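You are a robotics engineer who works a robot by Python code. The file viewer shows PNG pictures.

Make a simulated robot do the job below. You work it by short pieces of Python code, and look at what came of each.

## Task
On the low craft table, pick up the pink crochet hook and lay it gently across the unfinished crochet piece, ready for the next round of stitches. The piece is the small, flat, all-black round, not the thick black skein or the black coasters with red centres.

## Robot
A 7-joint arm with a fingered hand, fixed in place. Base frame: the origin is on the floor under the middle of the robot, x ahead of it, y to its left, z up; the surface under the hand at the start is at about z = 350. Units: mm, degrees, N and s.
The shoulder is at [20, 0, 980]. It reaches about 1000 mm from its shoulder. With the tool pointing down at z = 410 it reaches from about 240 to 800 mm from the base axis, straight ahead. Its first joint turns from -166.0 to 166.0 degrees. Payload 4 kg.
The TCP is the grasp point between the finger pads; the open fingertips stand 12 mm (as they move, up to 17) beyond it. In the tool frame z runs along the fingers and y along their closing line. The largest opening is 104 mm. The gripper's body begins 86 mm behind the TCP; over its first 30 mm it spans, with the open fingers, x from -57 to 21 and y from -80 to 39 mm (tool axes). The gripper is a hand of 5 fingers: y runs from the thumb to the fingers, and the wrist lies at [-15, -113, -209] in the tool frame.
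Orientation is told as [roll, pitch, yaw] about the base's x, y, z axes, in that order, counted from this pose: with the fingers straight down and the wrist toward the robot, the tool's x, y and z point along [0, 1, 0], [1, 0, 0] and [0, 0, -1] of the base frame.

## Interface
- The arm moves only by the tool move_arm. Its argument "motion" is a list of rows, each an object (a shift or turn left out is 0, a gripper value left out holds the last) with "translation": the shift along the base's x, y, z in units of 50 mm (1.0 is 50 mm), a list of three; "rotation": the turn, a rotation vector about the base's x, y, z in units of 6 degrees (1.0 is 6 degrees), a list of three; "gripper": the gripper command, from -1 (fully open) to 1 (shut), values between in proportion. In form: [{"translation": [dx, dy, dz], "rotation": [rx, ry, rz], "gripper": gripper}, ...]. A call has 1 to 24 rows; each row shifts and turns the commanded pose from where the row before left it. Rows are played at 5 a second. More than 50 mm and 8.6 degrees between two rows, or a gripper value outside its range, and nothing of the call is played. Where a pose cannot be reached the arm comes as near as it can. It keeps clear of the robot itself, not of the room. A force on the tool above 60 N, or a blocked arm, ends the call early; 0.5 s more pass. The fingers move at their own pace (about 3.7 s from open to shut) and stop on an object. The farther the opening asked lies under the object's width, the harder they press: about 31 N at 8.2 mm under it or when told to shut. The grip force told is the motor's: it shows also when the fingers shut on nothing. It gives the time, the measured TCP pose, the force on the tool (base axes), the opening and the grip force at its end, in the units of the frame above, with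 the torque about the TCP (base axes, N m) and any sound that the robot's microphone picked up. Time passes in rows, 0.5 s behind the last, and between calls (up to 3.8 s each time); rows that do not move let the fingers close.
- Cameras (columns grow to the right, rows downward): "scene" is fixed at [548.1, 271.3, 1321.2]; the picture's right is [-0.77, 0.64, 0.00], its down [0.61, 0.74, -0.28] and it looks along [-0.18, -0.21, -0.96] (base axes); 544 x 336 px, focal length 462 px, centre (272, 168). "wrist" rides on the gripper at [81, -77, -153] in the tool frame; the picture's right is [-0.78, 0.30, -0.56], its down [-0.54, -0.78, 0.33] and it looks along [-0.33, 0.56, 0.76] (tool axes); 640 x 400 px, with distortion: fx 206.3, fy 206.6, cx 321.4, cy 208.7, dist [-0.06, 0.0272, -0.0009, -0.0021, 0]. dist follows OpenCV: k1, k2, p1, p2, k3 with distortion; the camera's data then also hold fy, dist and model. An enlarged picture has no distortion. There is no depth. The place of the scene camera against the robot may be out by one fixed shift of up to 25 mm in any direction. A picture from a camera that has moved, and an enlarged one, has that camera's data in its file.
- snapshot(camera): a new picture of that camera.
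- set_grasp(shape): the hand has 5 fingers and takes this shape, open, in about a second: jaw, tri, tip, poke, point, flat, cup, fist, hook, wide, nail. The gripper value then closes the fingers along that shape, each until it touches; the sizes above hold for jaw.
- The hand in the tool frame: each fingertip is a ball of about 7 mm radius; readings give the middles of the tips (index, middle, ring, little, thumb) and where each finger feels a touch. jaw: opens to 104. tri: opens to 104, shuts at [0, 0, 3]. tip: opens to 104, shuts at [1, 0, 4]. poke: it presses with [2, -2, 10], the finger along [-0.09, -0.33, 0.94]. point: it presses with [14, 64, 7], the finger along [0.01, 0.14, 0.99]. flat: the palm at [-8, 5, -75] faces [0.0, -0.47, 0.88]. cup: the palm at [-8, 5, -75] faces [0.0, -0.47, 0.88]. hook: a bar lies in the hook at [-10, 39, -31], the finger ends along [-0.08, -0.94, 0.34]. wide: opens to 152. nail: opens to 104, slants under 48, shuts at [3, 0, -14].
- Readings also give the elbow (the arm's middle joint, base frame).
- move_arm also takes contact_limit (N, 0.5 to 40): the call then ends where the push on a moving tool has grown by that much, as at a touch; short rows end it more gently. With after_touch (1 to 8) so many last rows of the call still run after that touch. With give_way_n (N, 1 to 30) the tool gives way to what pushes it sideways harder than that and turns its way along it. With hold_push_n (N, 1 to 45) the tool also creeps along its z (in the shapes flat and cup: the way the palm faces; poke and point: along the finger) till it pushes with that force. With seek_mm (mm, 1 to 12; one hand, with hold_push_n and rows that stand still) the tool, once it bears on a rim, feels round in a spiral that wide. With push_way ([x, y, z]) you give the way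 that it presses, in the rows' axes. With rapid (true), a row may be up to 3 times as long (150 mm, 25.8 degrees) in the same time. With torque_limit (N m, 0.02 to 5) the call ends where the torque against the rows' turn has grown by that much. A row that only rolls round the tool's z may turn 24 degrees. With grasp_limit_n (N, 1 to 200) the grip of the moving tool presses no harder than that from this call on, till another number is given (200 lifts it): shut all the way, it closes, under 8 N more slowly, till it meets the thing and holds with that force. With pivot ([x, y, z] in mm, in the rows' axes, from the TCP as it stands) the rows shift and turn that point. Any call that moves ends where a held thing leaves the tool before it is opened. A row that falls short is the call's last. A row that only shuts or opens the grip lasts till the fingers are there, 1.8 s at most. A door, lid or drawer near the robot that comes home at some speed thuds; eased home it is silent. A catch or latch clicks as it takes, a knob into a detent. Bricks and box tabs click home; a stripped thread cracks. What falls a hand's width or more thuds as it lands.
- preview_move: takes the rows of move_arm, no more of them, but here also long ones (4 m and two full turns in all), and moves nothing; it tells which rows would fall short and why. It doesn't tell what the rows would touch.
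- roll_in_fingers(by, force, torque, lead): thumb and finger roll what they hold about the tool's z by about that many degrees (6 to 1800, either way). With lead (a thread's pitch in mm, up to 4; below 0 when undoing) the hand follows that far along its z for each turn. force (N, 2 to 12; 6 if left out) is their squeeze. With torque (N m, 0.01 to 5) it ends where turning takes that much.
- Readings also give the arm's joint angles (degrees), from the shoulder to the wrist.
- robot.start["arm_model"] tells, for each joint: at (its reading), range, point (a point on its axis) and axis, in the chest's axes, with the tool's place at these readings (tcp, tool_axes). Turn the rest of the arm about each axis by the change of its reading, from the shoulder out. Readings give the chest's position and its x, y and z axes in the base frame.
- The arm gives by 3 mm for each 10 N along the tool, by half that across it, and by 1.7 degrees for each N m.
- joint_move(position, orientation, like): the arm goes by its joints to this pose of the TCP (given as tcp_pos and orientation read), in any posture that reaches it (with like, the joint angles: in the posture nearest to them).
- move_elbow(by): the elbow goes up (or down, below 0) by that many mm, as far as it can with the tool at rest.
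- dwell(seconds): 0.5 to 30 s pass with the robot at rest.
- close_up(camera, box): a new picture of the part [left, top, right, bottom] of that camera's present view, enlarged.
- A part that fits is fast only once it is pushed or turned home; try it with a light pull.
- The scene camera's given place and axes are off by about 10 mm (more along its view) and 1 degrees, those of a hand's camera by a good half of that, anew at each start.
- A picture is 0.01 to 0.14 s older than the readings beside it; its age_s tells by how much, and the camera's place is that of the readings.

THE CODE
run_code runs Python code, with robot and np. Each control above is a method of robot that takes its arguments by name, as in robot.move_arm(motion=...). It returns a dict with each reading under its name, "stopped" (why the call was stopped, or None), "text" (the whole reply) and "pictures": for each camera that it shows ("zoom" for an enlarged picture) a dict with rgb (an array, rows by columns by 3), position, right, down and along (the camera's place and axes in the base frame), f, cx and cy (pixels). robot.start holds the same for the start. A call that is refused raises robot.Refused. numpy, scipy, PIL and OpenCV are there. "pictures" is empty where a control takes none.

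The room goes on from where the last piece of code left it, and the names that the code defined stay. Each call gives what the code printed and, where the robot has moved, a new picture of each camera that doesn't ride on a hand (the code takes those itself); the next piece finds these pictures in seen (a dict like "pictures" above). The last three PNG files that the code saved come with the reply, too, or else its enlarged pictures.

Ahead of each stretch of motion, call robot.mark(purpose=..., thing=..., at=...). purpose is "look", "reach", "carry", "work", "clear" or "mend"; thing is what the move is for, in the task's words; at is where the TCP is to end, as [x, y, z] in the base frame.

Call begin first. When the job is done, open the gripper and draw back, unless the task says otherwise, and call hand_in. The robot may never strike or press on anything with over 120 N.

Request:
begin()

```text
The code runs in /workdir/runs/start0.
time: 0.0
tcp_pos: [522.1, 238.8, 546.8]
orientation: [0.0, 0.1, 0.0]
wrist_force: [-0.6, -0.6, -0.6]
torque: [-0.03, 0.02, 0.01]
gripper_width: 103.8
grasp_force: 0.0
shape: jaw
fingertips: [[6.3, 57.5, 3.6], [-10.5, 58.2, 3.2], [-27.3, 59.1, 0.0], [-43.1, 57.0, -20.5], [-0.5, -58.5, 2.1]]
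joint angles: [-41.0, 69.2, -13.2, 97.3, 33.9, -18.5, 4.3]
elbow: [288.9, 232.7, 1117.6]
chest position: [-0.3, -0.7, 980.5]
chest axes: [[1.0, 0.0004, 0.0], [-0.0004, 1.0, 0.0], [0.0, 0.0, 1.0]]
at 0 s; pictures: scene
```

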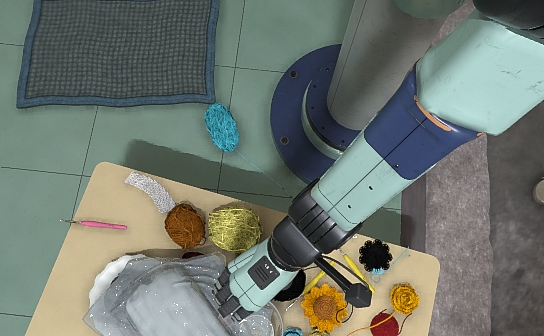

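```python
from PIL import Image
import json
print({k:(v if k not in('pictures',) else None) for k,v in robot.start.items()})
p=robot.start['pictures']['scene']
print({k:v for k,v in p.items() if k!='rgb'})
w=robot.snapshot(camera='wrist')
print(w['text'])
wp=w['pictures']['wrist']
print({k:v for k,v in wp.items() if k!='rgb'})
Image.fromarray(wp['rgb']).resize((1280,800),Image.LANCZOS).save('w0.png')
z=robot.close_up(camera='scene',box=[40,180,160,260])
z1=z['pictures']['zoom']
print({k:v for k,v in z1.items() if k!='rgb'}, z1['rgb'].shape)
Image.fromarray(z1['rgb']).save('z1.png')
z=robot.close_up(camera='scene',box=[240,200,460,336])
z2=z['pictures']['zoom']
Image.fromarray(z2['rgb']).save('z2.png')
```

```text
{'stopped': None, 'text': 'time: 0.0\ntcp_pos: [522.1, 238.8, 546.8]\norientation: [0.0, 0.1, 0.0]\nwrist_force: [-0.6, -0.6, -0.6]\ntorque: [-0.03, 0.02, 0.01]\ngripper_width: 103.8\ngrasp_force: 0.0\nshape: jaw\nfingertips: [[6.3, 57.5, 3.6], [-10.5, 58.2, 3.2], [-27.3, 59.1, 0.0], [-43.1, 57.0, -20.5], [-0.5, -58.5, 2.1]]\njoint angles: [-41.0, 69.2, -13.2, 97.3, 33.9, -18.5, 4.3]\nelbow: [288.9, 232.7, 1117.6]\nchest position: [-0.3, -0.7, 980.5]\nchest axes: [[1.0, 0.0004, 0.0], [-0.0004, 1.0, 0.0], [0.0, 0.0, 1.0]]', 'time': 0.0, 'tcp_pos': [522.1, 238.8, 546.8], 'orientation': [0.0, 0.1, 0.0], 'wrist_force': [-0.6, -0.6, -0.6], 'torque': [-0.03, 0.02, 0.01], 'gripper_width': 103.8, 'grasp_force': 0.0, 'shape': 'jaw', 'fingertips': [[6.3, 57.5, 3.6], [-10.5, 58.2, 3.2], [-27.3, 59.1, 0.0], [-43.1, 57.0, -20.5], [-0.5, -58.5, 2.1]], 'joint angles': [-41.0, 69.2, -13.2, 97.3, 33.9, -18.5, 4.3], 'elbow': [288.9, 232.7, 1117.6], 'chest position': [-0.3, -0.7, 980.5], 'chest axes': [[1.0, 0.0004, 0.0], [-0.0004, 1.0, 0.0], [0.0, 0.0, 1.0]], 'pictures': None, 'arm_model':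 {'at': [-40.97, 69.16, -13.2, 97.27, 33.89, -18.46, 4.25], 'range': [[-164.0, 164.0], [-84.0, 118.0], [-147.0, 147.0], [2.0, 152.0], [-164.0, 164.0], [-115.0, 115.0], [-172.0, 172.0]], 'point': [[20.0, 0.0, -190.0], [20.0, 0.0, 0.0], [100.4, 69.9, 40.6], [288.1, 232.9, 135.2], [326.9, 230.0, 20.0], [409.3, 224.0, -224.9], [451.4, 224.0, -280.8]], 'axis': [[0.0, 0.0, -1.0], [-0.6557, 0.755, 0.0], [0.7056, 0.6128, 0.3558], [-0.577, 0.7884, -0.2135], [0.3187, -0.0233, -0.9476], [-0.0596, 0.9972, -0.0446], [0.6019, 0.0003, -0.7986]], 'slides': [False, False, False, False, False, False, False], 'tcp': [522.7, 239.1, -434.1], 'tool_axes': [[-0.0004, 1.0, 0.0], [1.0, 0.0004, 0.0], [0.0, 0.0, -1.0]]}}
{'position': array([ 548.1,  271.3, 1321.2]), 'right': array([-0.7708,  0.637 ,  0.    ]), 'down': array([ 0.6118,  0.7404, -0.2784]), 'along': array([-0.1774, -0.2146, -0.9605]), 'f': 461.6, 'cx': 272.0, 'cy': 168.0, 'age_s': 0.038}
taken
{'position': array([447.6, 321.1, 698.2]), 'right': array([ 0.2961, -0.7766,  0.556 ]), 'down': array([-0.7764, -0.5348, -0.3335]), 'along': array([ 0.5563, -0.3329, -0.7613]), 'f': 206.3, 'cx': 321.4, 'cy': 208.7, 'fy': 206.6, 'dist': array([-0.06  ,  0.0272, -0.0009, -0.0021,  0.    ]), 'model': 'radial', 'age_s': 0.025}
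{'position': array([ 548.1,  271.3, 1321.2]), 'right': array([-0.7708,  0.637 ,  0.    ]), 'down': array([ 0.6118,  0.7404, -0.2784]), 'along': array([-0.1774, -0.2146, -0.9605]), 'f': 1938.6, 'cx': 994.4, 'cy': -50.4, 'age_s': 0.038} (336, 544, 3)
at 0 s; pictures: w0.png, z1.png, z2.png
```

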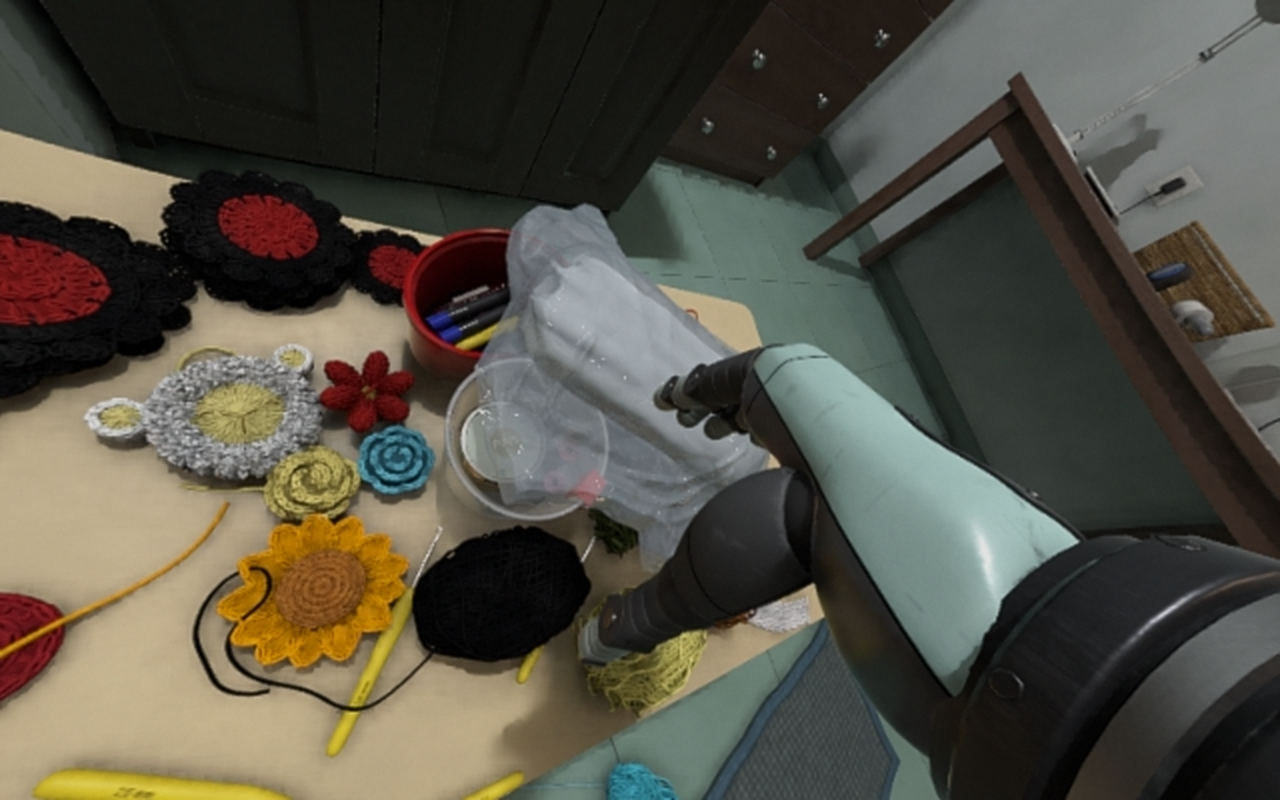

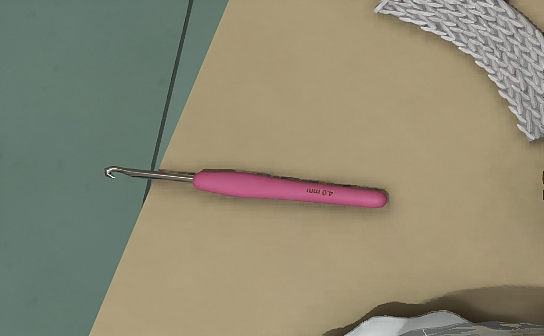

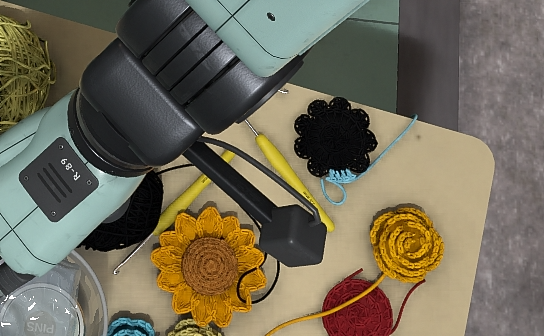

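```python
def ray(p,u,v):
    import cv2
    if 'dist' in p and p.get('dist') is not None:
        K=np.array([[p['f'],0,p['cx']],[0,p.get('fy',p['f']),p['cy']],[0,0,1]])
        x,y=cv2.undistortPointsIter(np.array([[[u,v]]],float),K,np.array(p['dist'],float),None,None,(3,100,1e-9))[0,0]
    else:
        x=(u-p['cx'])/p['f'];y=(v-p['cy'])/p.get('fy',p['f'])
    d=np.array(p['along'])+x*np.array(p['right'])+y*np.array(p['down'])
    return np.array(p['position'],float),d/np.linalg.norm(d)
def at(p,u,v,z):
    o,d=ray(p,u,v);return o+d*(z-o[2])/d[2]
def proj(p,P):
    q=np.array(P,float)-p['position'];x=q@p['right']/(q@p['along']);y=q@p['down']/(q@p['along'])
    if 'dist' in p:
        k1,k2,p1,p2,k3=p['dist'];r=x*x+y*y;s=1+k1*r+k2*r*r+k3*r**3
        x,y=x*s+2*p1*x*y+p2*(r+2*x*x),y*s+p1*(r+2*y*y)+2*p2*x*y
    return np.array([p['cx']+p['f']*x,p['cy']+p.get('fy',p['f'])*y])
np.set_printoptions(precision=1,suppress=True)
for n,(u,v) in dict(tip=(106,172),neck=(194,179),end=(388,198),a=(240,170),b=(238,197)).items():
    print(n,at(z1,u,v,356))
print('piece',at(z2,335,137,353),at(z2,294,137,353),at(z2,377,137,353))
def zoom(cam,box,name,scale=2):
    z=robot.close_up(camera=cam,box=box)['pictures']['zoom']
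    im=Image.fromarray(z['rgb']);im.resize((im.width*scale,im.height*scale),Image.LANCZOS).save(name);return z
z3=zoom('scene',[335,225,425,285],'z3.png')
z4=zoom('scene',[50,195,140,255],'z4.png')
z5=zoom('scene',[20,150,300,336],'z5.png')
```

```text
tip [ 787.4 -138.7  356. ]
neck [ 755.3 -107.6  356. ]
end [685.8 -37.8 356. ]
a [735.  -96.7 356. ]
b [743.3 -85.9 356. ]
piece [324.2 336.8 353. ] [350.7 314.9 353. ] [297.1 359.2 353. ]
at 0 s; pictures: z3.png, z4.png, z5.png
```

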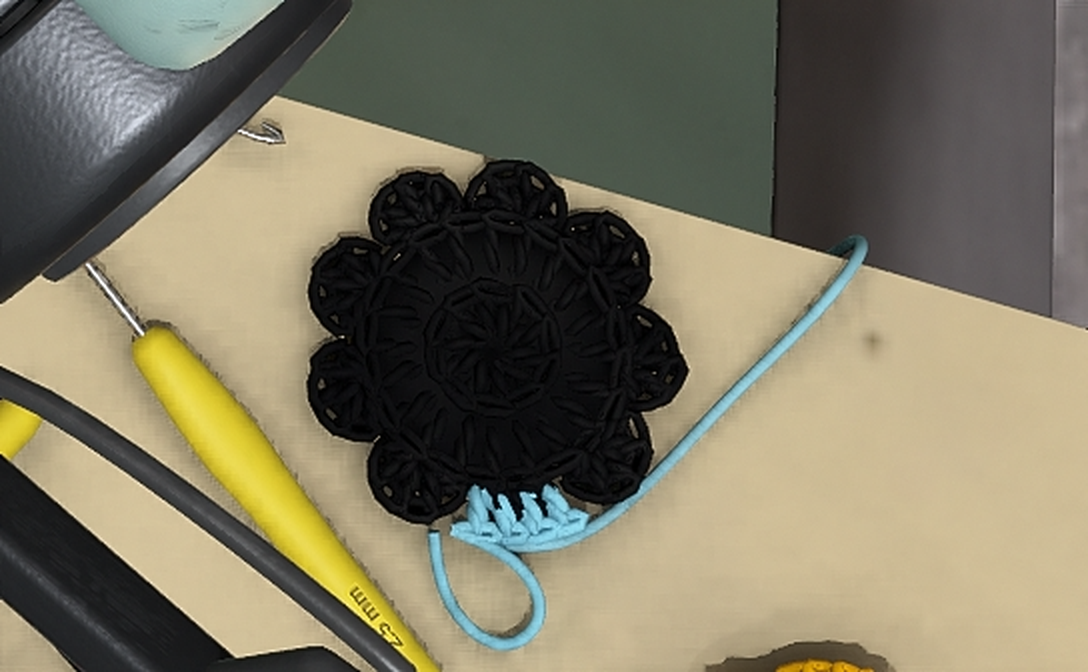

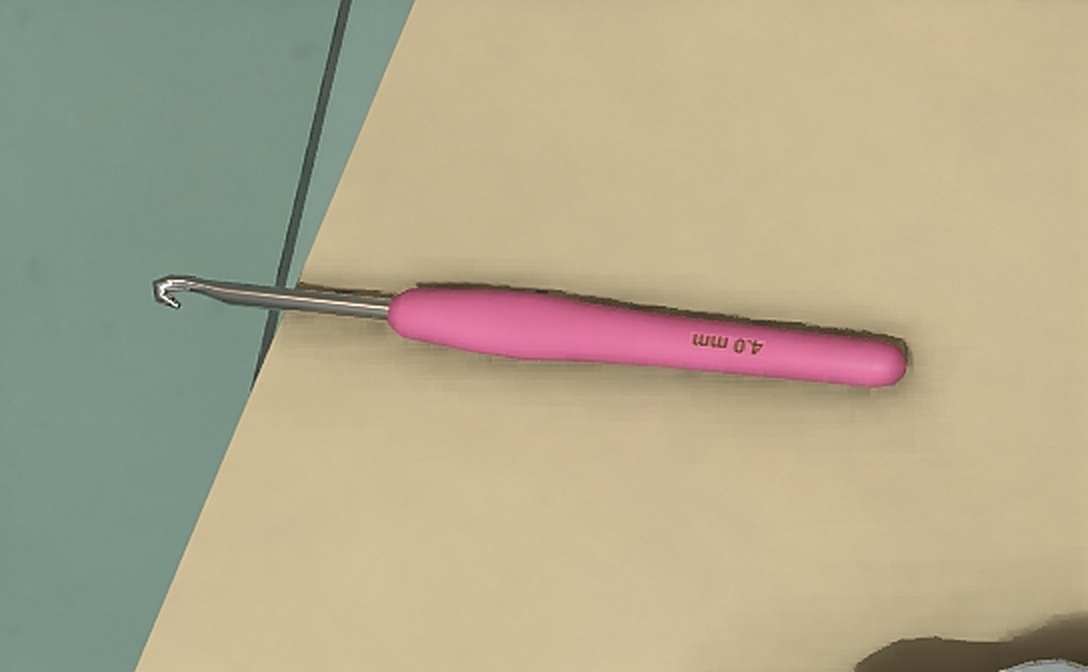

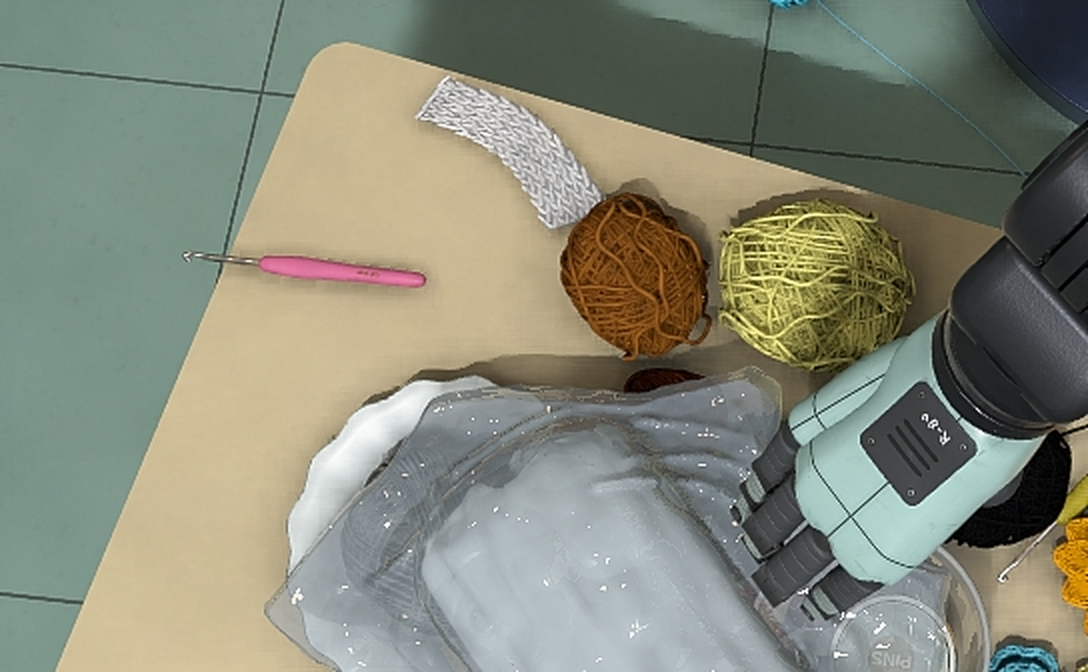

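```python
def tri(rs):
    A=np.zeros((3,3));b=np.zeros(3)
    for o,d in rs:
        M=np.eye(3)-np.outer(d,d);A+=M;b+=M@o
    P=np.linalg.solve(A,b)
    return P,[round(float(np.linalg.norm(np.cross(P-o,d))),1) for o,d in rs]
for n,s,wv,z in [('sun',(209,265),(321,589),362),('ytip',(114,272),(441,528),354),('yend',(332,230),(35,793),355),('oyarn',(266,335),(227,503),352)]:
    print(n,at(z2,*s,z),at(wp,wv[0]/2,wv[1]/2,z),tri([ray(z2,*s),ray(wp,wv[0]/2,wv[1]/2)]))
from scipy.spatial.transform import Rotation as Rot
R0=np.array([[0,1,0],[1,0,0],[0,0,-1]],float).T
def Rof(o): return Rot.from_euler('xyz',o,degrees=True).as_matrix()@R0
def tips(r): return np.array(r['tcp_pos'])+np.array(r['fingertips'])@Rof(r['orientation']).T
T=tips(robot.start);print(T)
z6=robot.close_up(camera='scene',box=[195,270,285,330])['pictures']['zoom']
from PIL import ImageDraw
def draw(p,pts,name,scale=2,rad=None):
    im=Image.fromarray(p['rgb']);im=im.resize((im.width*scale,im.height*scale),Image.LANCZOS);d=ImageDraw.Draw(im)
    for P in pts:
        u,v=proj(p,P)*scale
        r=3 if rad is None else rad*p['f']/((np.array(P)-p['position'])@p['along'])*scale
        d.ellipse([u-r,v-r,u+r,v+r],outline=(255,0,0))
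    im.save(name)
draw(z6,T,'z6.png',rad=7)
draw(wp,T,'w0.png',rad=7)
```

```text
sun [474.2 345.9 362. ] [444.3 336.1 362. ] (array([446.2, 359.4,  61.7]), [11.0, 11.0])
ytip [536.5 301.6 354. ] [508.1 292.6 354. ] (array([529.7, 294.8, 264.8]), [11.2, 11.2])
yend [378. 390. 355.] [347.  375.7 355. ] (array([411.8, 353.2, 565.6]), [11.4, 11.4])
oyarn [473.8 416.  352. ] [468.  408.8 352. ] (array([470.5, 422.9, 299.9]), [1.1, 1.1])
[[579.6 245.1 543.1]
 [580.3 228.3 543.5]
 [581.2 211.5 546.7]
 [579.1 195.7 567.2]
 [463.6 238.3 544.8]]
at 0 s; pictures: z6.png, w0.png
```

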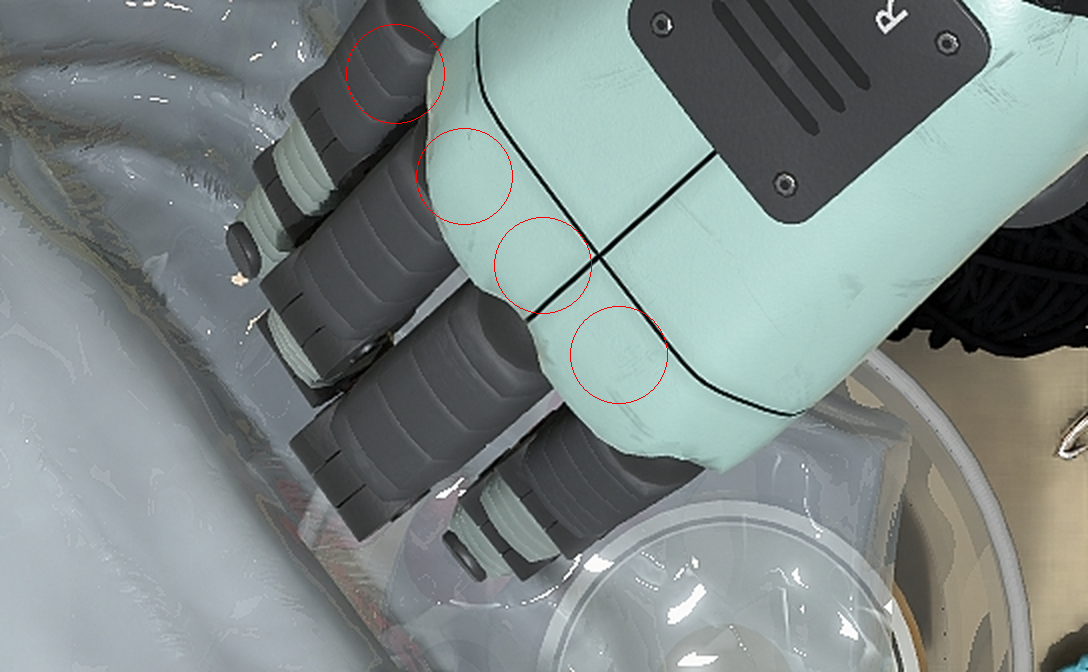

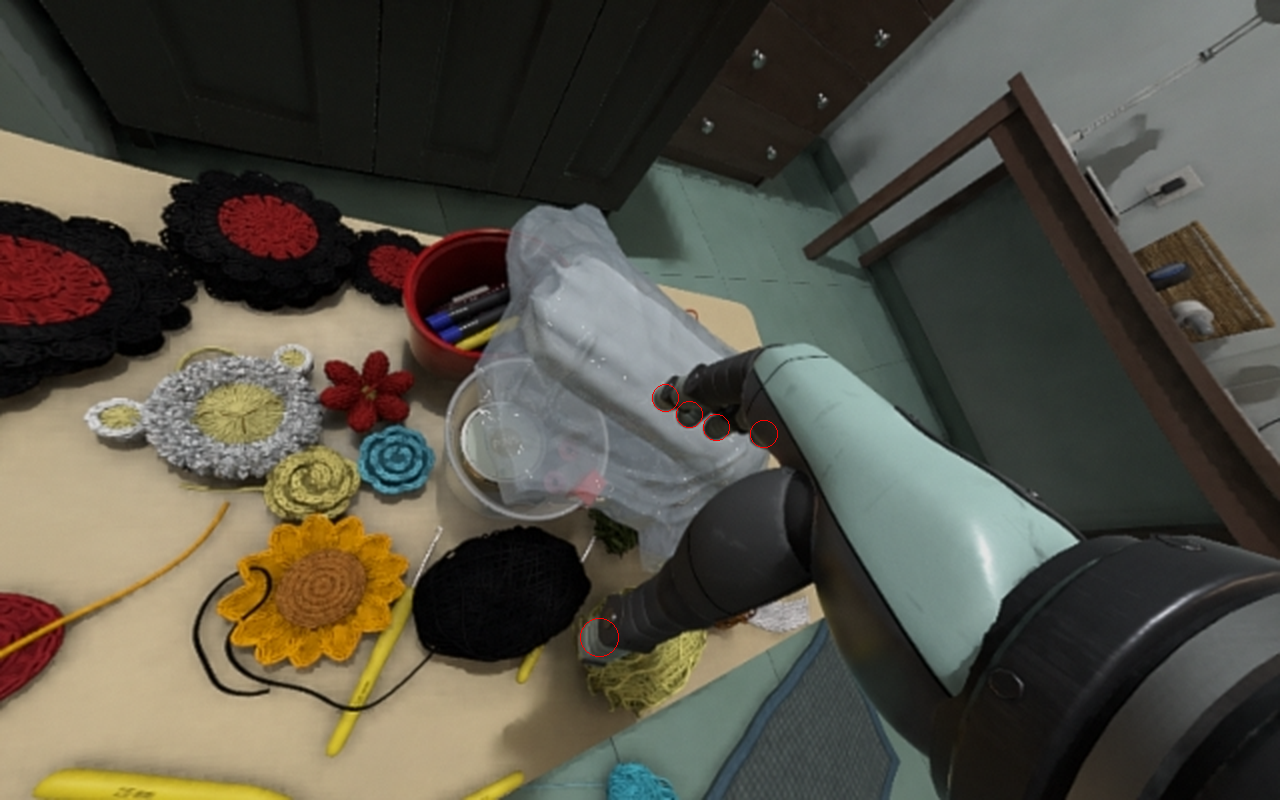

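```python
off=np.array([-29,-9,0.])
for n,uv,z in [('bagL',(265,605),380),('white',(400,390),370),('white2',(310,470),370),('bagtop',(770,370),400),('brown',(635,270),385),('yel',(815,285),390),('corner',(335,45),350)]:
    print(n,at(z5,uv[0]/2,uv[1]/2,z)+off)
def rows_path(P0,Ra,pts,Rs,grips=None):
    rows=[];p=np.array(P0,float);R=Ra
    for i,(q,Rq) in enumerate(zip(pts,Rs)):
        rv=Rot.from_matrix(Rq@R.T).as_rotvec(degrees=True)
        row={'translation':[float(x) for x in (np.array(q)-p)/50],'rotation':[float(x) for x in rv/6]}
        if grips is not None and grips[i] is not None: row['gripper']=float(grips[i])
        rows.append(row);p=np.array(q,float);R=Rq
    return rows
P0=np.array(robot.start['tcp_pos']);Ra=Rof(robot.start['orientation'])
for roll in [0,-3,-6]:
    Rg=Rof([roll,0,45])
    G=np.array([696,-87,344.])
    W=G+Rg@np.array([-15,-113,-209])
    print(roll,W,np.linalg.norm(W-[20,0,980]))
    print(robot.preview_move(motion=rows_path(P0,Ra,[[670,-40,540],[696,-87,440],G],[Rg,Rg,Rg]))['text'])
```

```text
bagL [820.7  50.9 380. ]
white [702.3  -0.  370. ]
white2 [765.5   4.4 370. ]
bagtop [534.6 128.  400. ]
brown [559.3  33.2 385. ]
yel [486.5 105.5 390. ]
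corner [ 619.4 -202.3  350. ]
0 [ 626.7 -177.5  553. ] 762.8419640728307
would fall short: row 3 (row 3: joint 2 at its end (1 is at the shoulder); short by 18.0 mm and 0.0 degrees; no clear posture reaches the last pose from here; it does with the tool turned by [-21.0, -21.0, 0.0] degrees about the base axes)
fingertips at the last pose, as now bent (base frame): [[733.0, -41.0, 340.0], [746.0, -53.0, 339.0], [758.0, -65.0, 343.0], [767.0, -77.0, 362.0], [655.0, -128.0, 341.0]]
-3 [ 619.  -169.8  553.5] 754.6314465789077
every row is in reach
fingertips at the last pose, as now bent (base frame): [[733.0, -42.0, 340.0], [746.0, -53.0, 340.0], [758.0, -65.0, 345.0], [767.0, -76.0, 364.0], [655.0, -129.0, 341.0]]
-6 [ 611.2 -162.   553.4] 746.8117802890154
every row is in reach
fingertips at the last pose, as now bent (base frame): [[734.0, -42.0, 340.0], [746.0, -53.0, 340.0], [758.0, -65.0, 346.0], [766.0, -75.0, 367.0], [655.0, -129.0, 341.0]]
at 0 s; pictures: scene
```

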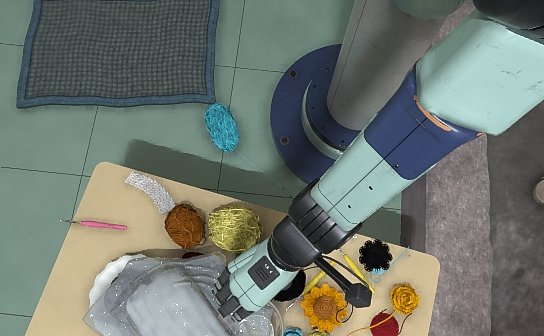

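```python
from scipy.spatial.transform import Slerp
def ease(n):
    t=np.arange(1,n+1)/n;return t*t*(3-2*t)
def bez(C,s):
    C=[np.array(c,float) for c in C]
    def f(t):
        c=C
        while len(c)>1:c=[a*(1-t)+b*t for a,b in zip(c[:-1],c[1:])]
        return c[0]
    tt=np.linspace(0,1,300);PP=np.array([f(t) for t in tt]);L=np.r_[0,np.cumsum(np.linalg.norm(np.diff(PP,axis=0),axis=1))]
    return [f(np.interp(x*L[-1],L,tt)) for x in s]
def slerp(Ra,Rb,s): return list(Slerp([0,1],Rot.from_matrix([Ra,Rb]))(np.clip(s,0,1)).as_matrix())
H=np.array([690,-82,440.]);Rg=Rof([-6,0,45])
robot.mark(purpose='reach',thing='pink crochet hook',at=[693,-85,346])
r=robot.set_grasp(shape='nail');print(r['text'])
P0=np.array(r['tcp_pos']);Ra=Rof(r['orientation'])
s=ease(15)
rows=rows_path(P0,Ra,bez([P0,[590,70,555],[680,-75,560],H],s),slerp(Ra,Rg,s),[0.5]*15)
print(robot.preview_move(motion=rows)['text'])
r=robot.move_arm(motion=rows);print(r['text'])
w1=robot.snapshot(camera='wrist')['pictures']['wrist']
draw(w1,tips(r),'w1.png',rad=7)
```

```text
time: 0.9
tcp_pos: [522.2, 238.5, 546.9]
orientation: [0.0, 0.1, 0.0]
wrist_force: [0.2, -0.7, -1.5]
torque: [0.02, -0.02, 0.0]
gripper_width: 103.2
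grasp_force: 0.1
shape: nail
fingertips: [[0.6, 58.1, 2.9], [-8.4, -3.9, -42.7], [-24.9, -8.4, -51.7], [-36.8, -8.9, -55.8], [-0.5, -58.5, 2.1]]
joint angles: [-41.0, 69.2, -13.2, 97.3, 33.9, -18.5, 4.3]
elbow: [288.9, 232.7, 1117.6]
chest position: [-0.3, -0.7, 980.5]
chest axes: [[1.0, 0.0, 0.0], [0.0, 1.0, 0.0], [0.0, 0.0, 1.0]]
every row is in reach
fingertips at the last pose, as now bent (base frame): [[731.0, -40.0, 436.0], [691.0, -87.0, 482.0], [699.0, -101.0, 492.0], [706.0, -110.0, 497.0], [649.0, -123.0, 437.0]]
time: 4.5
tcp_pos: [690.2, -81.1, 439.5]
orientation: [-5.9, 0.1, 45.0]
wrist_force: [-0.3, 0.0, -0.1]
torque: [-0.03, 0.01, 0.0]
gripper_width: 25.9
grasp_force: 0.0
shape: nail
fingertips: [[2.3, 19.8, -14.0], [-9.7, -3.7, -46.7], [-24.9, -6.8, -54.9], [-35.6, -8.0, -62.0], [2.2, -21.0, -15.1]]
joint angles: [40.8, 110.9, 66.5, 49.2, -59.7, 27.8, -58.2]
elbow: [286.1, -230.8, 846.0]
joints allow a turn about the tool's z of: [10.0, -40.0]
chest position: [-0.3, -0.7, 980.5]
chest axes: [[1.0, 0.0, 0.0], [0.0, 1.0, 0.0], [0.0, 0.0, 1.0]]
at 4 s; pictures: scene, w1.png
```

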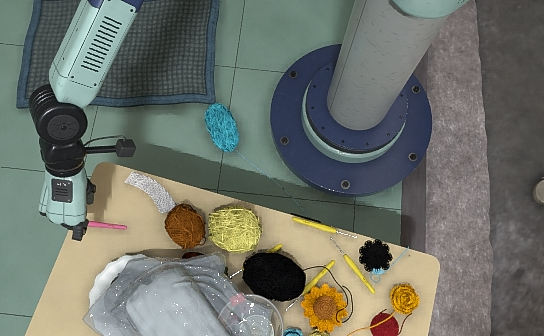

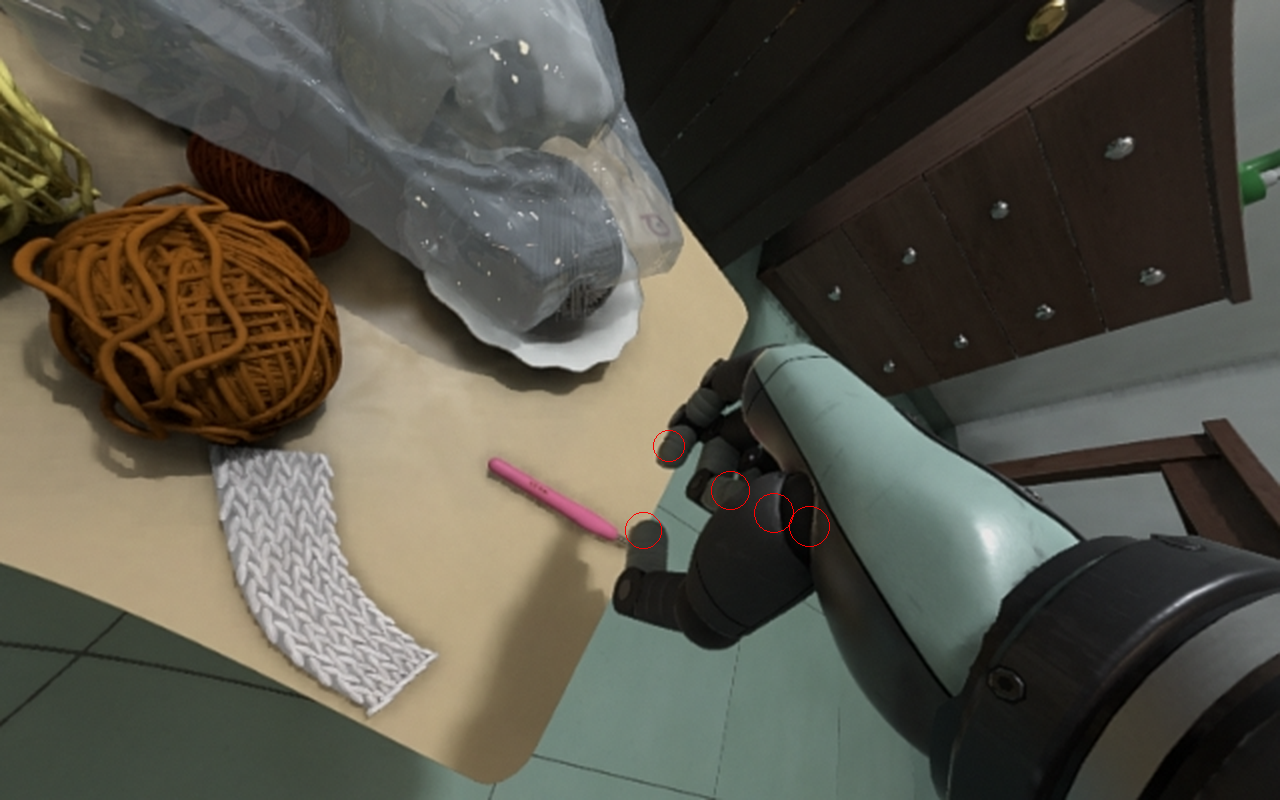

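```python
wz1=zoom('wrist',[230,210,360,290],'wz1.png')
z7=zoom('scene',[285,200,445,300],'z7.png')
z8=zoom('scene',[25,160,175,255],'z8.png')
r1=r
print({k:v for k,v in wz1.items() if k!='rgb'})
for n,uv in dict(end=(488,462),neck=(621,538)).items(): print(n,at(w1,uv[0]/2,uv[1]/2,356))
for n,a,b in [('c1',(437,656),(417,118)),('c2',(368,714),(447,76)),('c3',(328,455),(545,227))]:
    print(n,at(w1,a[0]/2,a[1]/2,353),at(z5,b[0]/2,b[1]/2,353))
```

```text
{'position': array([569.4, -68. , 582.8]), 'right': array([ 0.7, -0.3,  0.6]), 'down': array([-0.1, -1. , -0.3]), 'along': array([ 0.7,  0.1, -0.7]), 'f': 1000.8, 'cx': 450.1, 'cy': -5.4, 'age_s': 0.036}
end [659.7 -42.5 356. ]
neck [ 732. -111.  356.]
c1 [ 612.9 -126.8  353. ] [ 635.8 -122.4  353. ]
c2 [ 583.3 -135.5  353. ] [ 606.9 -132.5  353. ]
c3 [589.5 -22.9 353. ] [615.3 -19.7 353. ]
at 4 s; pictures: wz1.png, z7.png, z8.png
```

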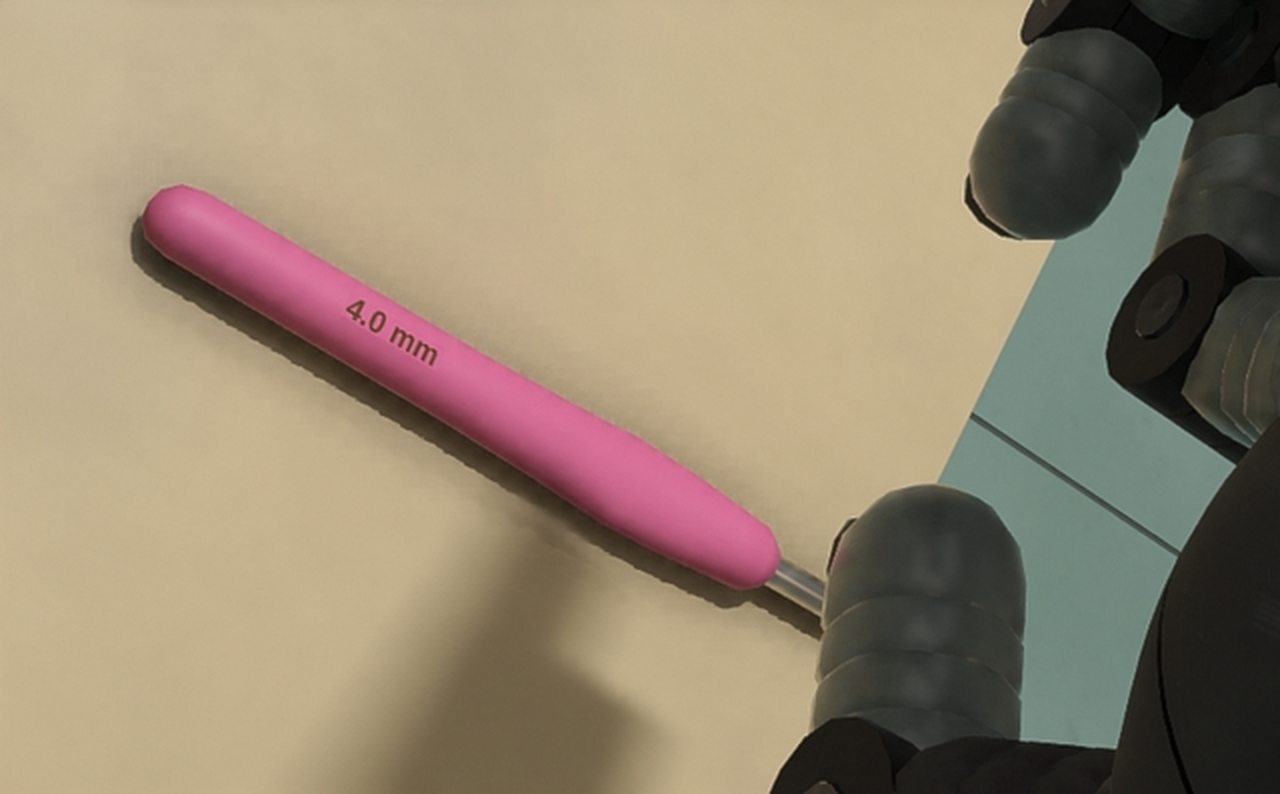

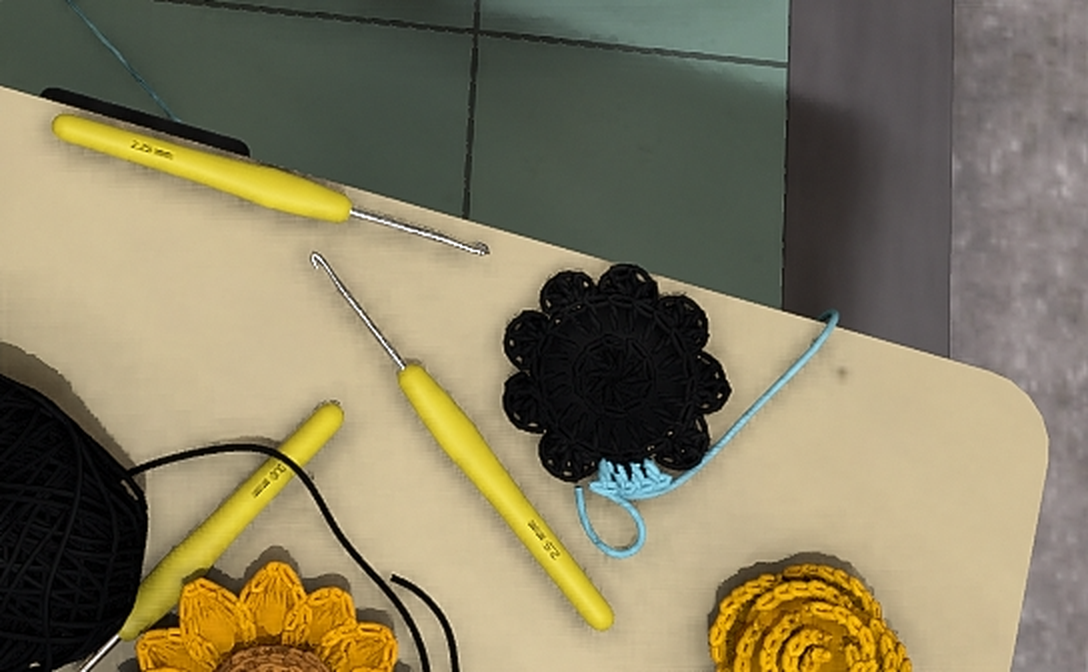

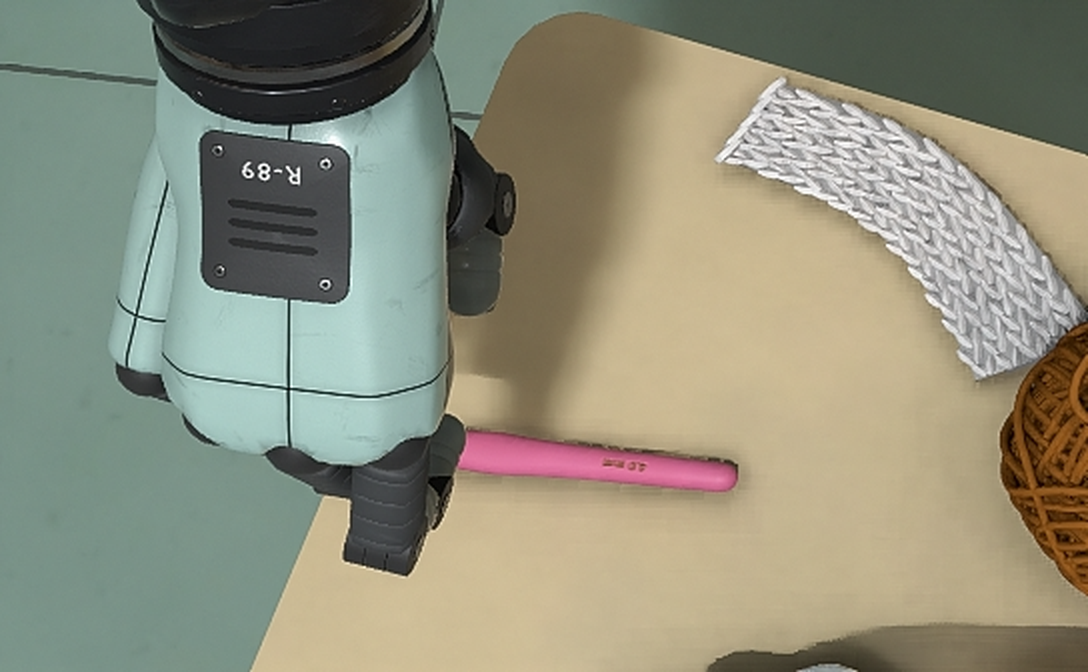

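```python
T=tips(r1);print(T[[0,4]])
print(proj(wz1,T[0])*2,proj(wz1,T[4])*2)
for P,uv in [(T[0],(1047,165)),(T[4],(927,580))]:
    o,d=ray(wz1,uv[0]/2,uv[1]/2);q=o+d*((P-o)@d);print('true-seen',P-q,(P-o)@d)
for P,uv in [(T[0],(440,440)),(T[4],(472,290))]:
    print('scene true-seen',P-at(z8,uv[0]/2,uv[1]/2,P[2]))
for z in (350,355,360):
    e=at(wz1,178/2,222/2,z);n=at(wz1,745/2,555/2,z);w_=at(wz1,625/2,482/2,z)
    print(z,e,n,w_,np.linalg.norm(n-e),np.degrees(np.arctan2(*(n-e)[[1,0]])))
e=at(z4,882/2,362/2,355);n=at(z4,412/2,314/2,355);print(e,n,np.linalg.norm(n-e),np.degrees(np.arctan2(*(n-e)[[1,0]])))
draw(wz1,T[[0,4]],'a.png',rad=7)
```

```text
[[701.6 -64.4 453.2]
 [672.7 -93.3 454.3]]
[1026.9  129.4] [902.4 539.5]
true-seen [-0.5  3.7 -0.6] 185.14498463801482
true-seen [-0.4  3.5 -1.1] 166.75154494884828
scene true-seen [-26.7   1.    0. ]
scene true-seen [-26.2   0.7   0. ]
350 [665.5 -44.5 350. ] [ 729.5 -106.7  350. ] [714.4 -91.7 350. ] 89.30082610572431 -44.21925052543595
355 [663.4 -45.  355. ] [ 726.  -105.9  355. ] [711.3 -91.2 355. ] 87.38285303644335 -44.21925052543591
360 [661.3 -45.5 360. ] [ 722.6 -105.1  360. ] [708.2 -90.7 360. ] 85.46487996716232 -44.21925052543593
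[690.1 -41.  355. ] [ 753.1 -104.9  355. ] 89.65818197242672 -45.37189606447483
at 4 s; pictures: a.png
```

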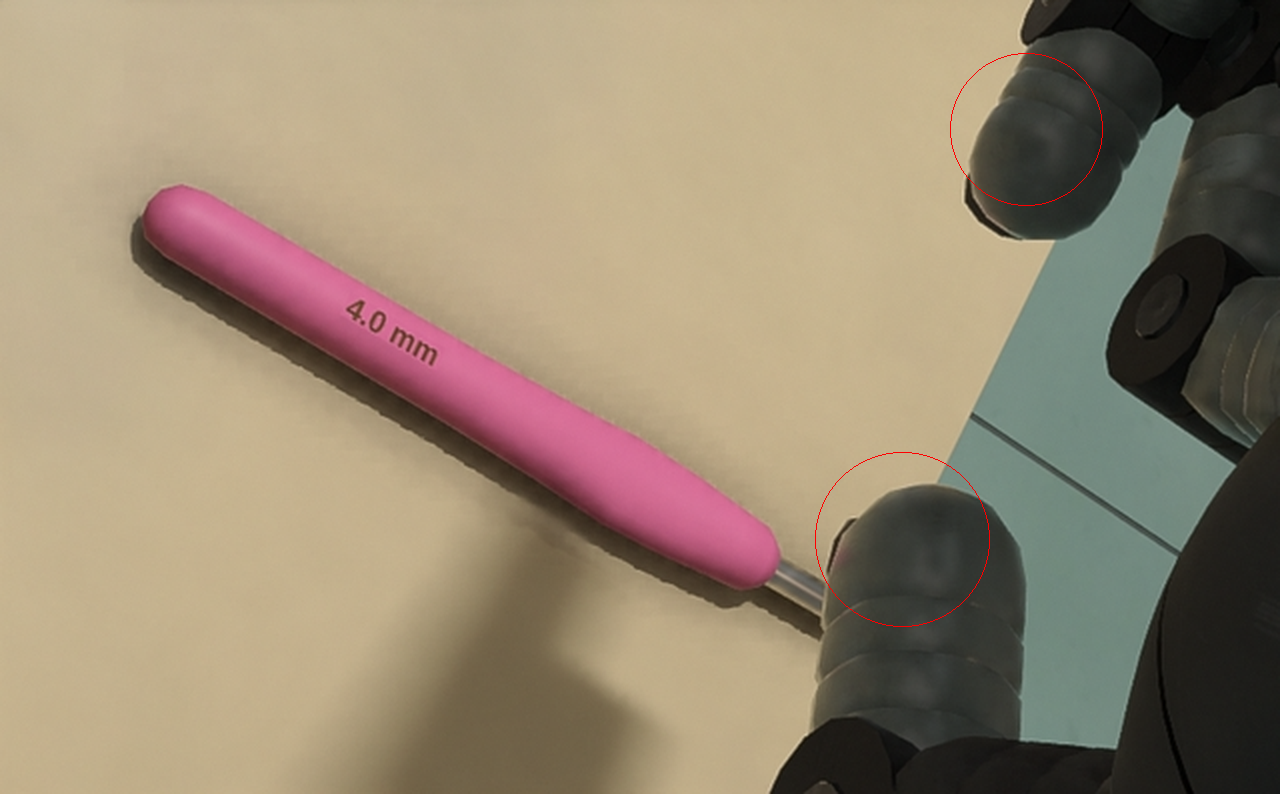

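```python
mid_t=np.array([2.3,-0.6,-14.5])
M=np.array([702.8,-79.9,366.])
P0=np.array(r1['tcp_pos']);Ra=Rof(r1['orientation'])
for roll in (-4,-5,-6,-7,-8):
    Rg=Rof([roll,0,45.3]);G=M-Rg@mid_t
    print(roll,G,robot.preview_move(motion=rows_path(P0,Ra,[G,G-[0,0,10],G-[0,0,15],G-[0,0,20],G-[0,0,25]],[Rg]*5))['text'].split('\n')[0])
```

```text
-4 [705.6 -81.8 351.7] would fall short: row 2, 3, 4, 5 (row 2: joint 2 at its end (1 is at the shoulder); short by 9.0 mm and 0.0 degrees; no clear posture reaches the last pose from here)
-5 [705.7 -82.  351.8] would fall short: row 2, 3, 4, 5 (row 2: joint 2 at its end (1 is at the shoulder); short by 7.0 mm and 0.0 degrees; no clear posture reaches the last pose from here)
-6 [705.9 -82.1 351.8] would fall short: row 2, 3, 4, 5 (row 2: joint 2 at its end (1 is at the shoulder); short by 6.0 mm and 0.0 degrees; no clear posture reaches the last pose from here)
-7 [706.1 -82.3 351.9] would fall short: row 3, 4, 5 (row 3: joint 2 at its end (1 is at the shoulder); short by 4.0 mm and 0.0 degrees; no clear posture reaches the last pose from here)
-8 [706.3 -82.5 352. ] would fall short: row 5 (row 5: joint 2 at its end (1 is at the shoulder); short by 7.0 mm and 0.0 degrees; no clear posture reaches the last pose from here)
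at 4 s; pictures: scene
```

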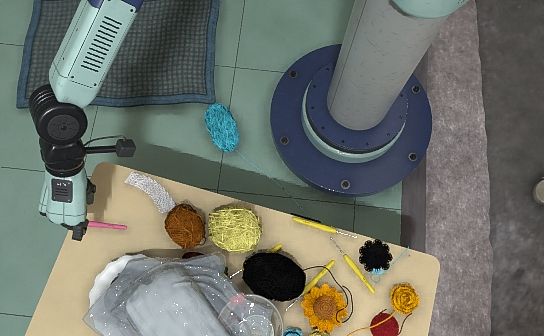

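```python
Rg=Rof([-9.5,0,45.3]);G=M-Rg@mid_t
robot.mark(purpose='reach',thing='pink crochet hook',at=[float(G[0]),float(G[1]),343.])
s=ease(8)
rows=rows_path(P0,Ra,bez([P0,[G[0],G[1],410],G],s),slerp(Ra,Rg,np.clip(s*1.4,0,1)))
pv=robot.preview_move(motion=rows)['text'];print(pv)
assert pv.startswith('every')
r=robot.move_arm(motion=rows);print(r['text']);r2=r
wz2=zoom('wrist',[260,200,390,280],'wz2.png')
z9=zoom('scene',[40,180,150,250],'z9.png')
```

```text
every row is in reach
fingertips at the last pose, as now bent (base frame): [[718.0, -66.0, 365.0], [705.0, -87.0, 399.0], [713.0, -99.0, 410.0], [719.0, -106.0, 418.0], [689.0, -95.0, 366.0]]
time: 6.6
tcp_pos: [706.2, -82.4, 351.0]
orientation: [-9.4, -0.3, 45.4]
wrist_force: [-0.3, 0.8, 0.3]
torque: [0.02, 0.02, -0.02]
gripper_width: 25.9
grasp_force: 0.1
shape: nail
fingertips: [[2.3, 19.8, -14.0], [-9.7, -3.7, -46.7], [-24.9, -6.8, -54.9], [-35.6, -8.0, -62.0], [2.2, -21.0, -15.1]]
joint angles: [27.1, 118.1, 56.1, 25.3, -20.9, 25.7, -90.1]
elbow: [322.5, -154.9, 801.5]
joints allow a turn about the tool's z of: [110.0, 0.0]
chest position: [-0.3, -0.7, 980.5]
chest axes: [[1.0, 0.0, 0.0], [0.0, 1.0, 0.0], [0.0, 0.0, 1.0]]
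at 7 s; pictures: scene, wz2.png, z9.png
```

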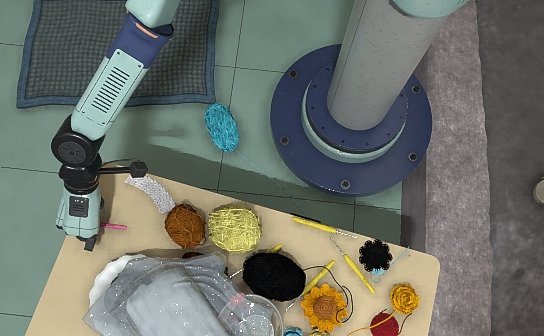

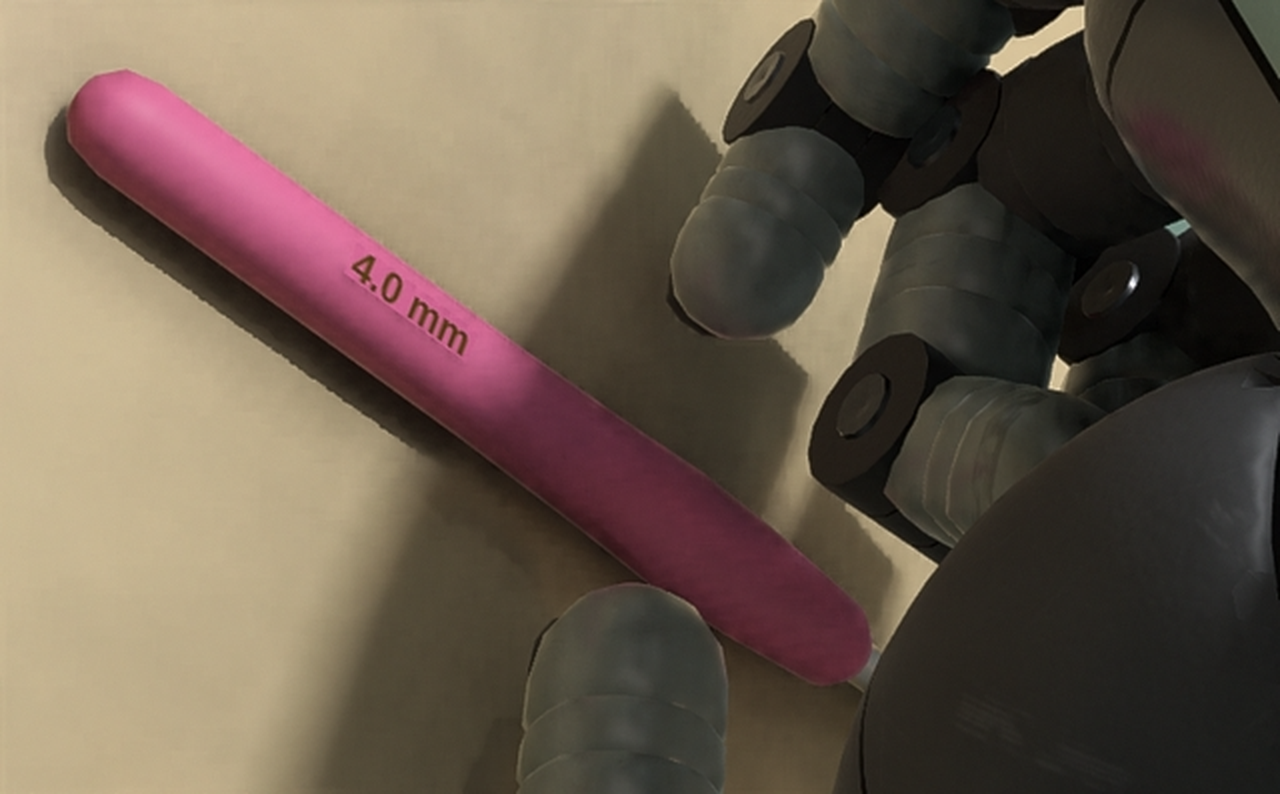

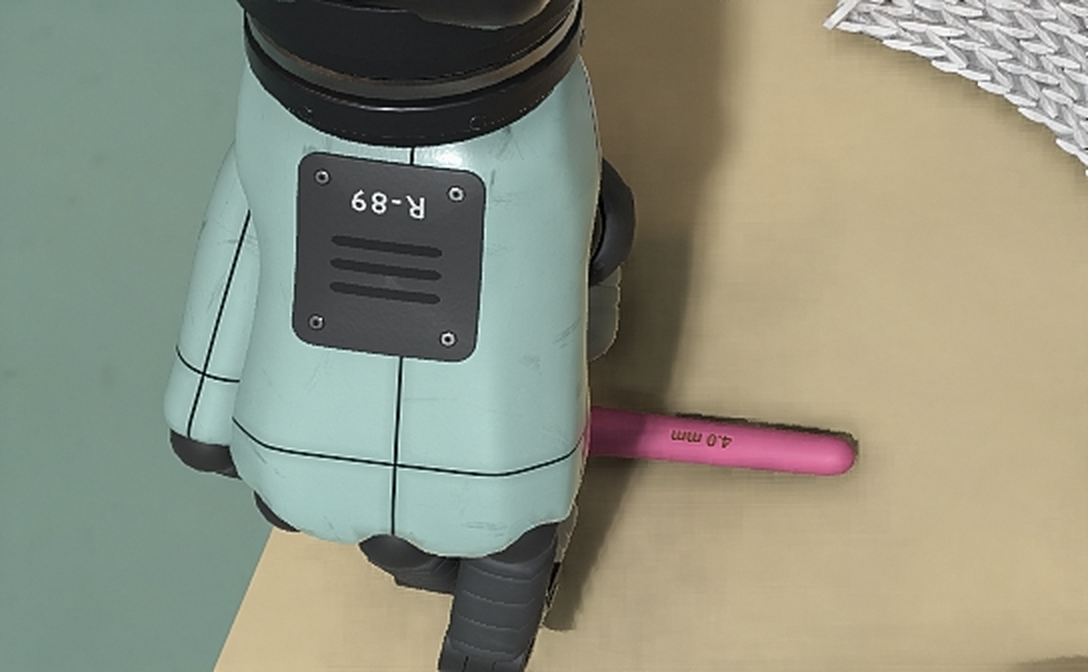

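```python
ct=Rof(r1['orientation']).T@np.array([-0.45,3.6,-0.85]);print(ct)
def cor(p,r):
    q=dict(p);q['position']=np.array(p['position'])+Rof(r['orientation'])@ct;return q
a=cor(wz1,r1);b=cor(wz2,r2)
pts={}
for n,u1,u2 in [('e',(178,222),(119,122)),('n',(745,555),(823,638)),('4',(352,309),(358,269)),('m',(434,366),(463,355))]:
    pts[n],err=tri([ray(a,u1[0]/2,u1[1]/2),ray(b,u2[0]/2,u2[1]/2)]);print(n,pts[n],err,at(b,u2[0]/2,u2[1]/2,355))
T=tips(r2);m=(T[0]+T[4])/2;print(m)
ax=pts['n']-pts['e'];ax[2]=0;ax/=np.linalg.norm(ax);nr=np.array([-ax[1],ax[0],0])
print('along',(m-pts['e'])@ax,'across',(m-pts['e'])@nr,np.degrees(np.arctan2(ax[1],ax[0])))
P0=np.array(r2['tcp_pos']);Ra=Rof(r2['orientation'])
print(robot.preview_move(motion=[{'translation':[0,0,-0.06]}]*8)['text'])
```

```text
[2.9 2.2 0.5]
e [663.1 -41.5 353.9] [0.2, 0.2] [662.4 -41.8 355. ]
n [ 725.6 -102.7  353.9] [0.4, 0.4] [ 724.3 -102.7  355. ]
4 [679.1 -57.  357.7] [0.4, 0.4] [681.1 -57.3 355. ]
m [687.1 -66.2 358.2] [0.3, 0.3] [689.7 -66.6 355. ]
[702.5 -79.7 365. ]
along 54.81752629786789 across 0.2684520709116343 -44.369094329747334
every row is in reach
fingertips at the last pose, as now bent (base frame): [[718.0, -66.0, 341.0], [705.0, -87.0, 375.0], [713.0, -99.0, 386.0], [719.0, -106.0, 394.0], [689.0, -95.0, 342.0]]
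at 7 s; pictures: scene
```

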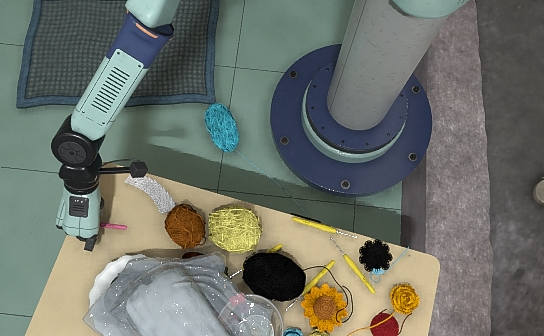

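```python
robot.mark(purpose='reach',thing='pink crochet hook',at=[706.2,-82.4,342.5])
rows=[{'translation':[0,0,-0.06]}]*1+[{'translation':[0,0,-0.04]}]*2+[{'translation':[0,0,-0.024]}]*5
r=robot.move_arm(motion=rows,contact_limit=2.5);print(r['text']);r3=r
wz3=zoom('wrist',[260,200,390,280],'wz3.png')
```

```text
time: 8.4
tcp_pos: [708.7, -82.7, 343.9]
orientation: [-9.4, -0.3, 45.4]
wrist_force: [0.0, -0.9, 1.2]
torque: [0.06, -0.02, 0.0]
gripper_width: 26.6
grasp_force: 0.1
shape: nail
fingertips: [[2.5, 19.8, -13.3], [-9.7, -3.7, -46.7], [-24.9, -6.8, -54.9], [-35.6, -8.0, -62.0], [2.2, -21.0, -15.1]]
touch: [[6.3, 15.9, -6.7], -, -, -, -]
joint angles: [23.6, 117.7, 45.3, 21.4, -2.0, 26.9, -97.3]
elbow: [329.3, -133.4, 801.7]
joints allow a turn about the tool's z of: [100.0, 0.0]
chest position: [-0.3, -0.7, 980.5]
chest axes: [[1.0, 0.0, 0.0], [0.0, 1.0, 0.0], [0.0, 0.0, 1.0]]
stopped in row 7: the force on the tool changed by as much as was asked; the commanded pose now lies on the row's line, as far along as the tool got
at 8 s; pictures: scene, wz3.png
```

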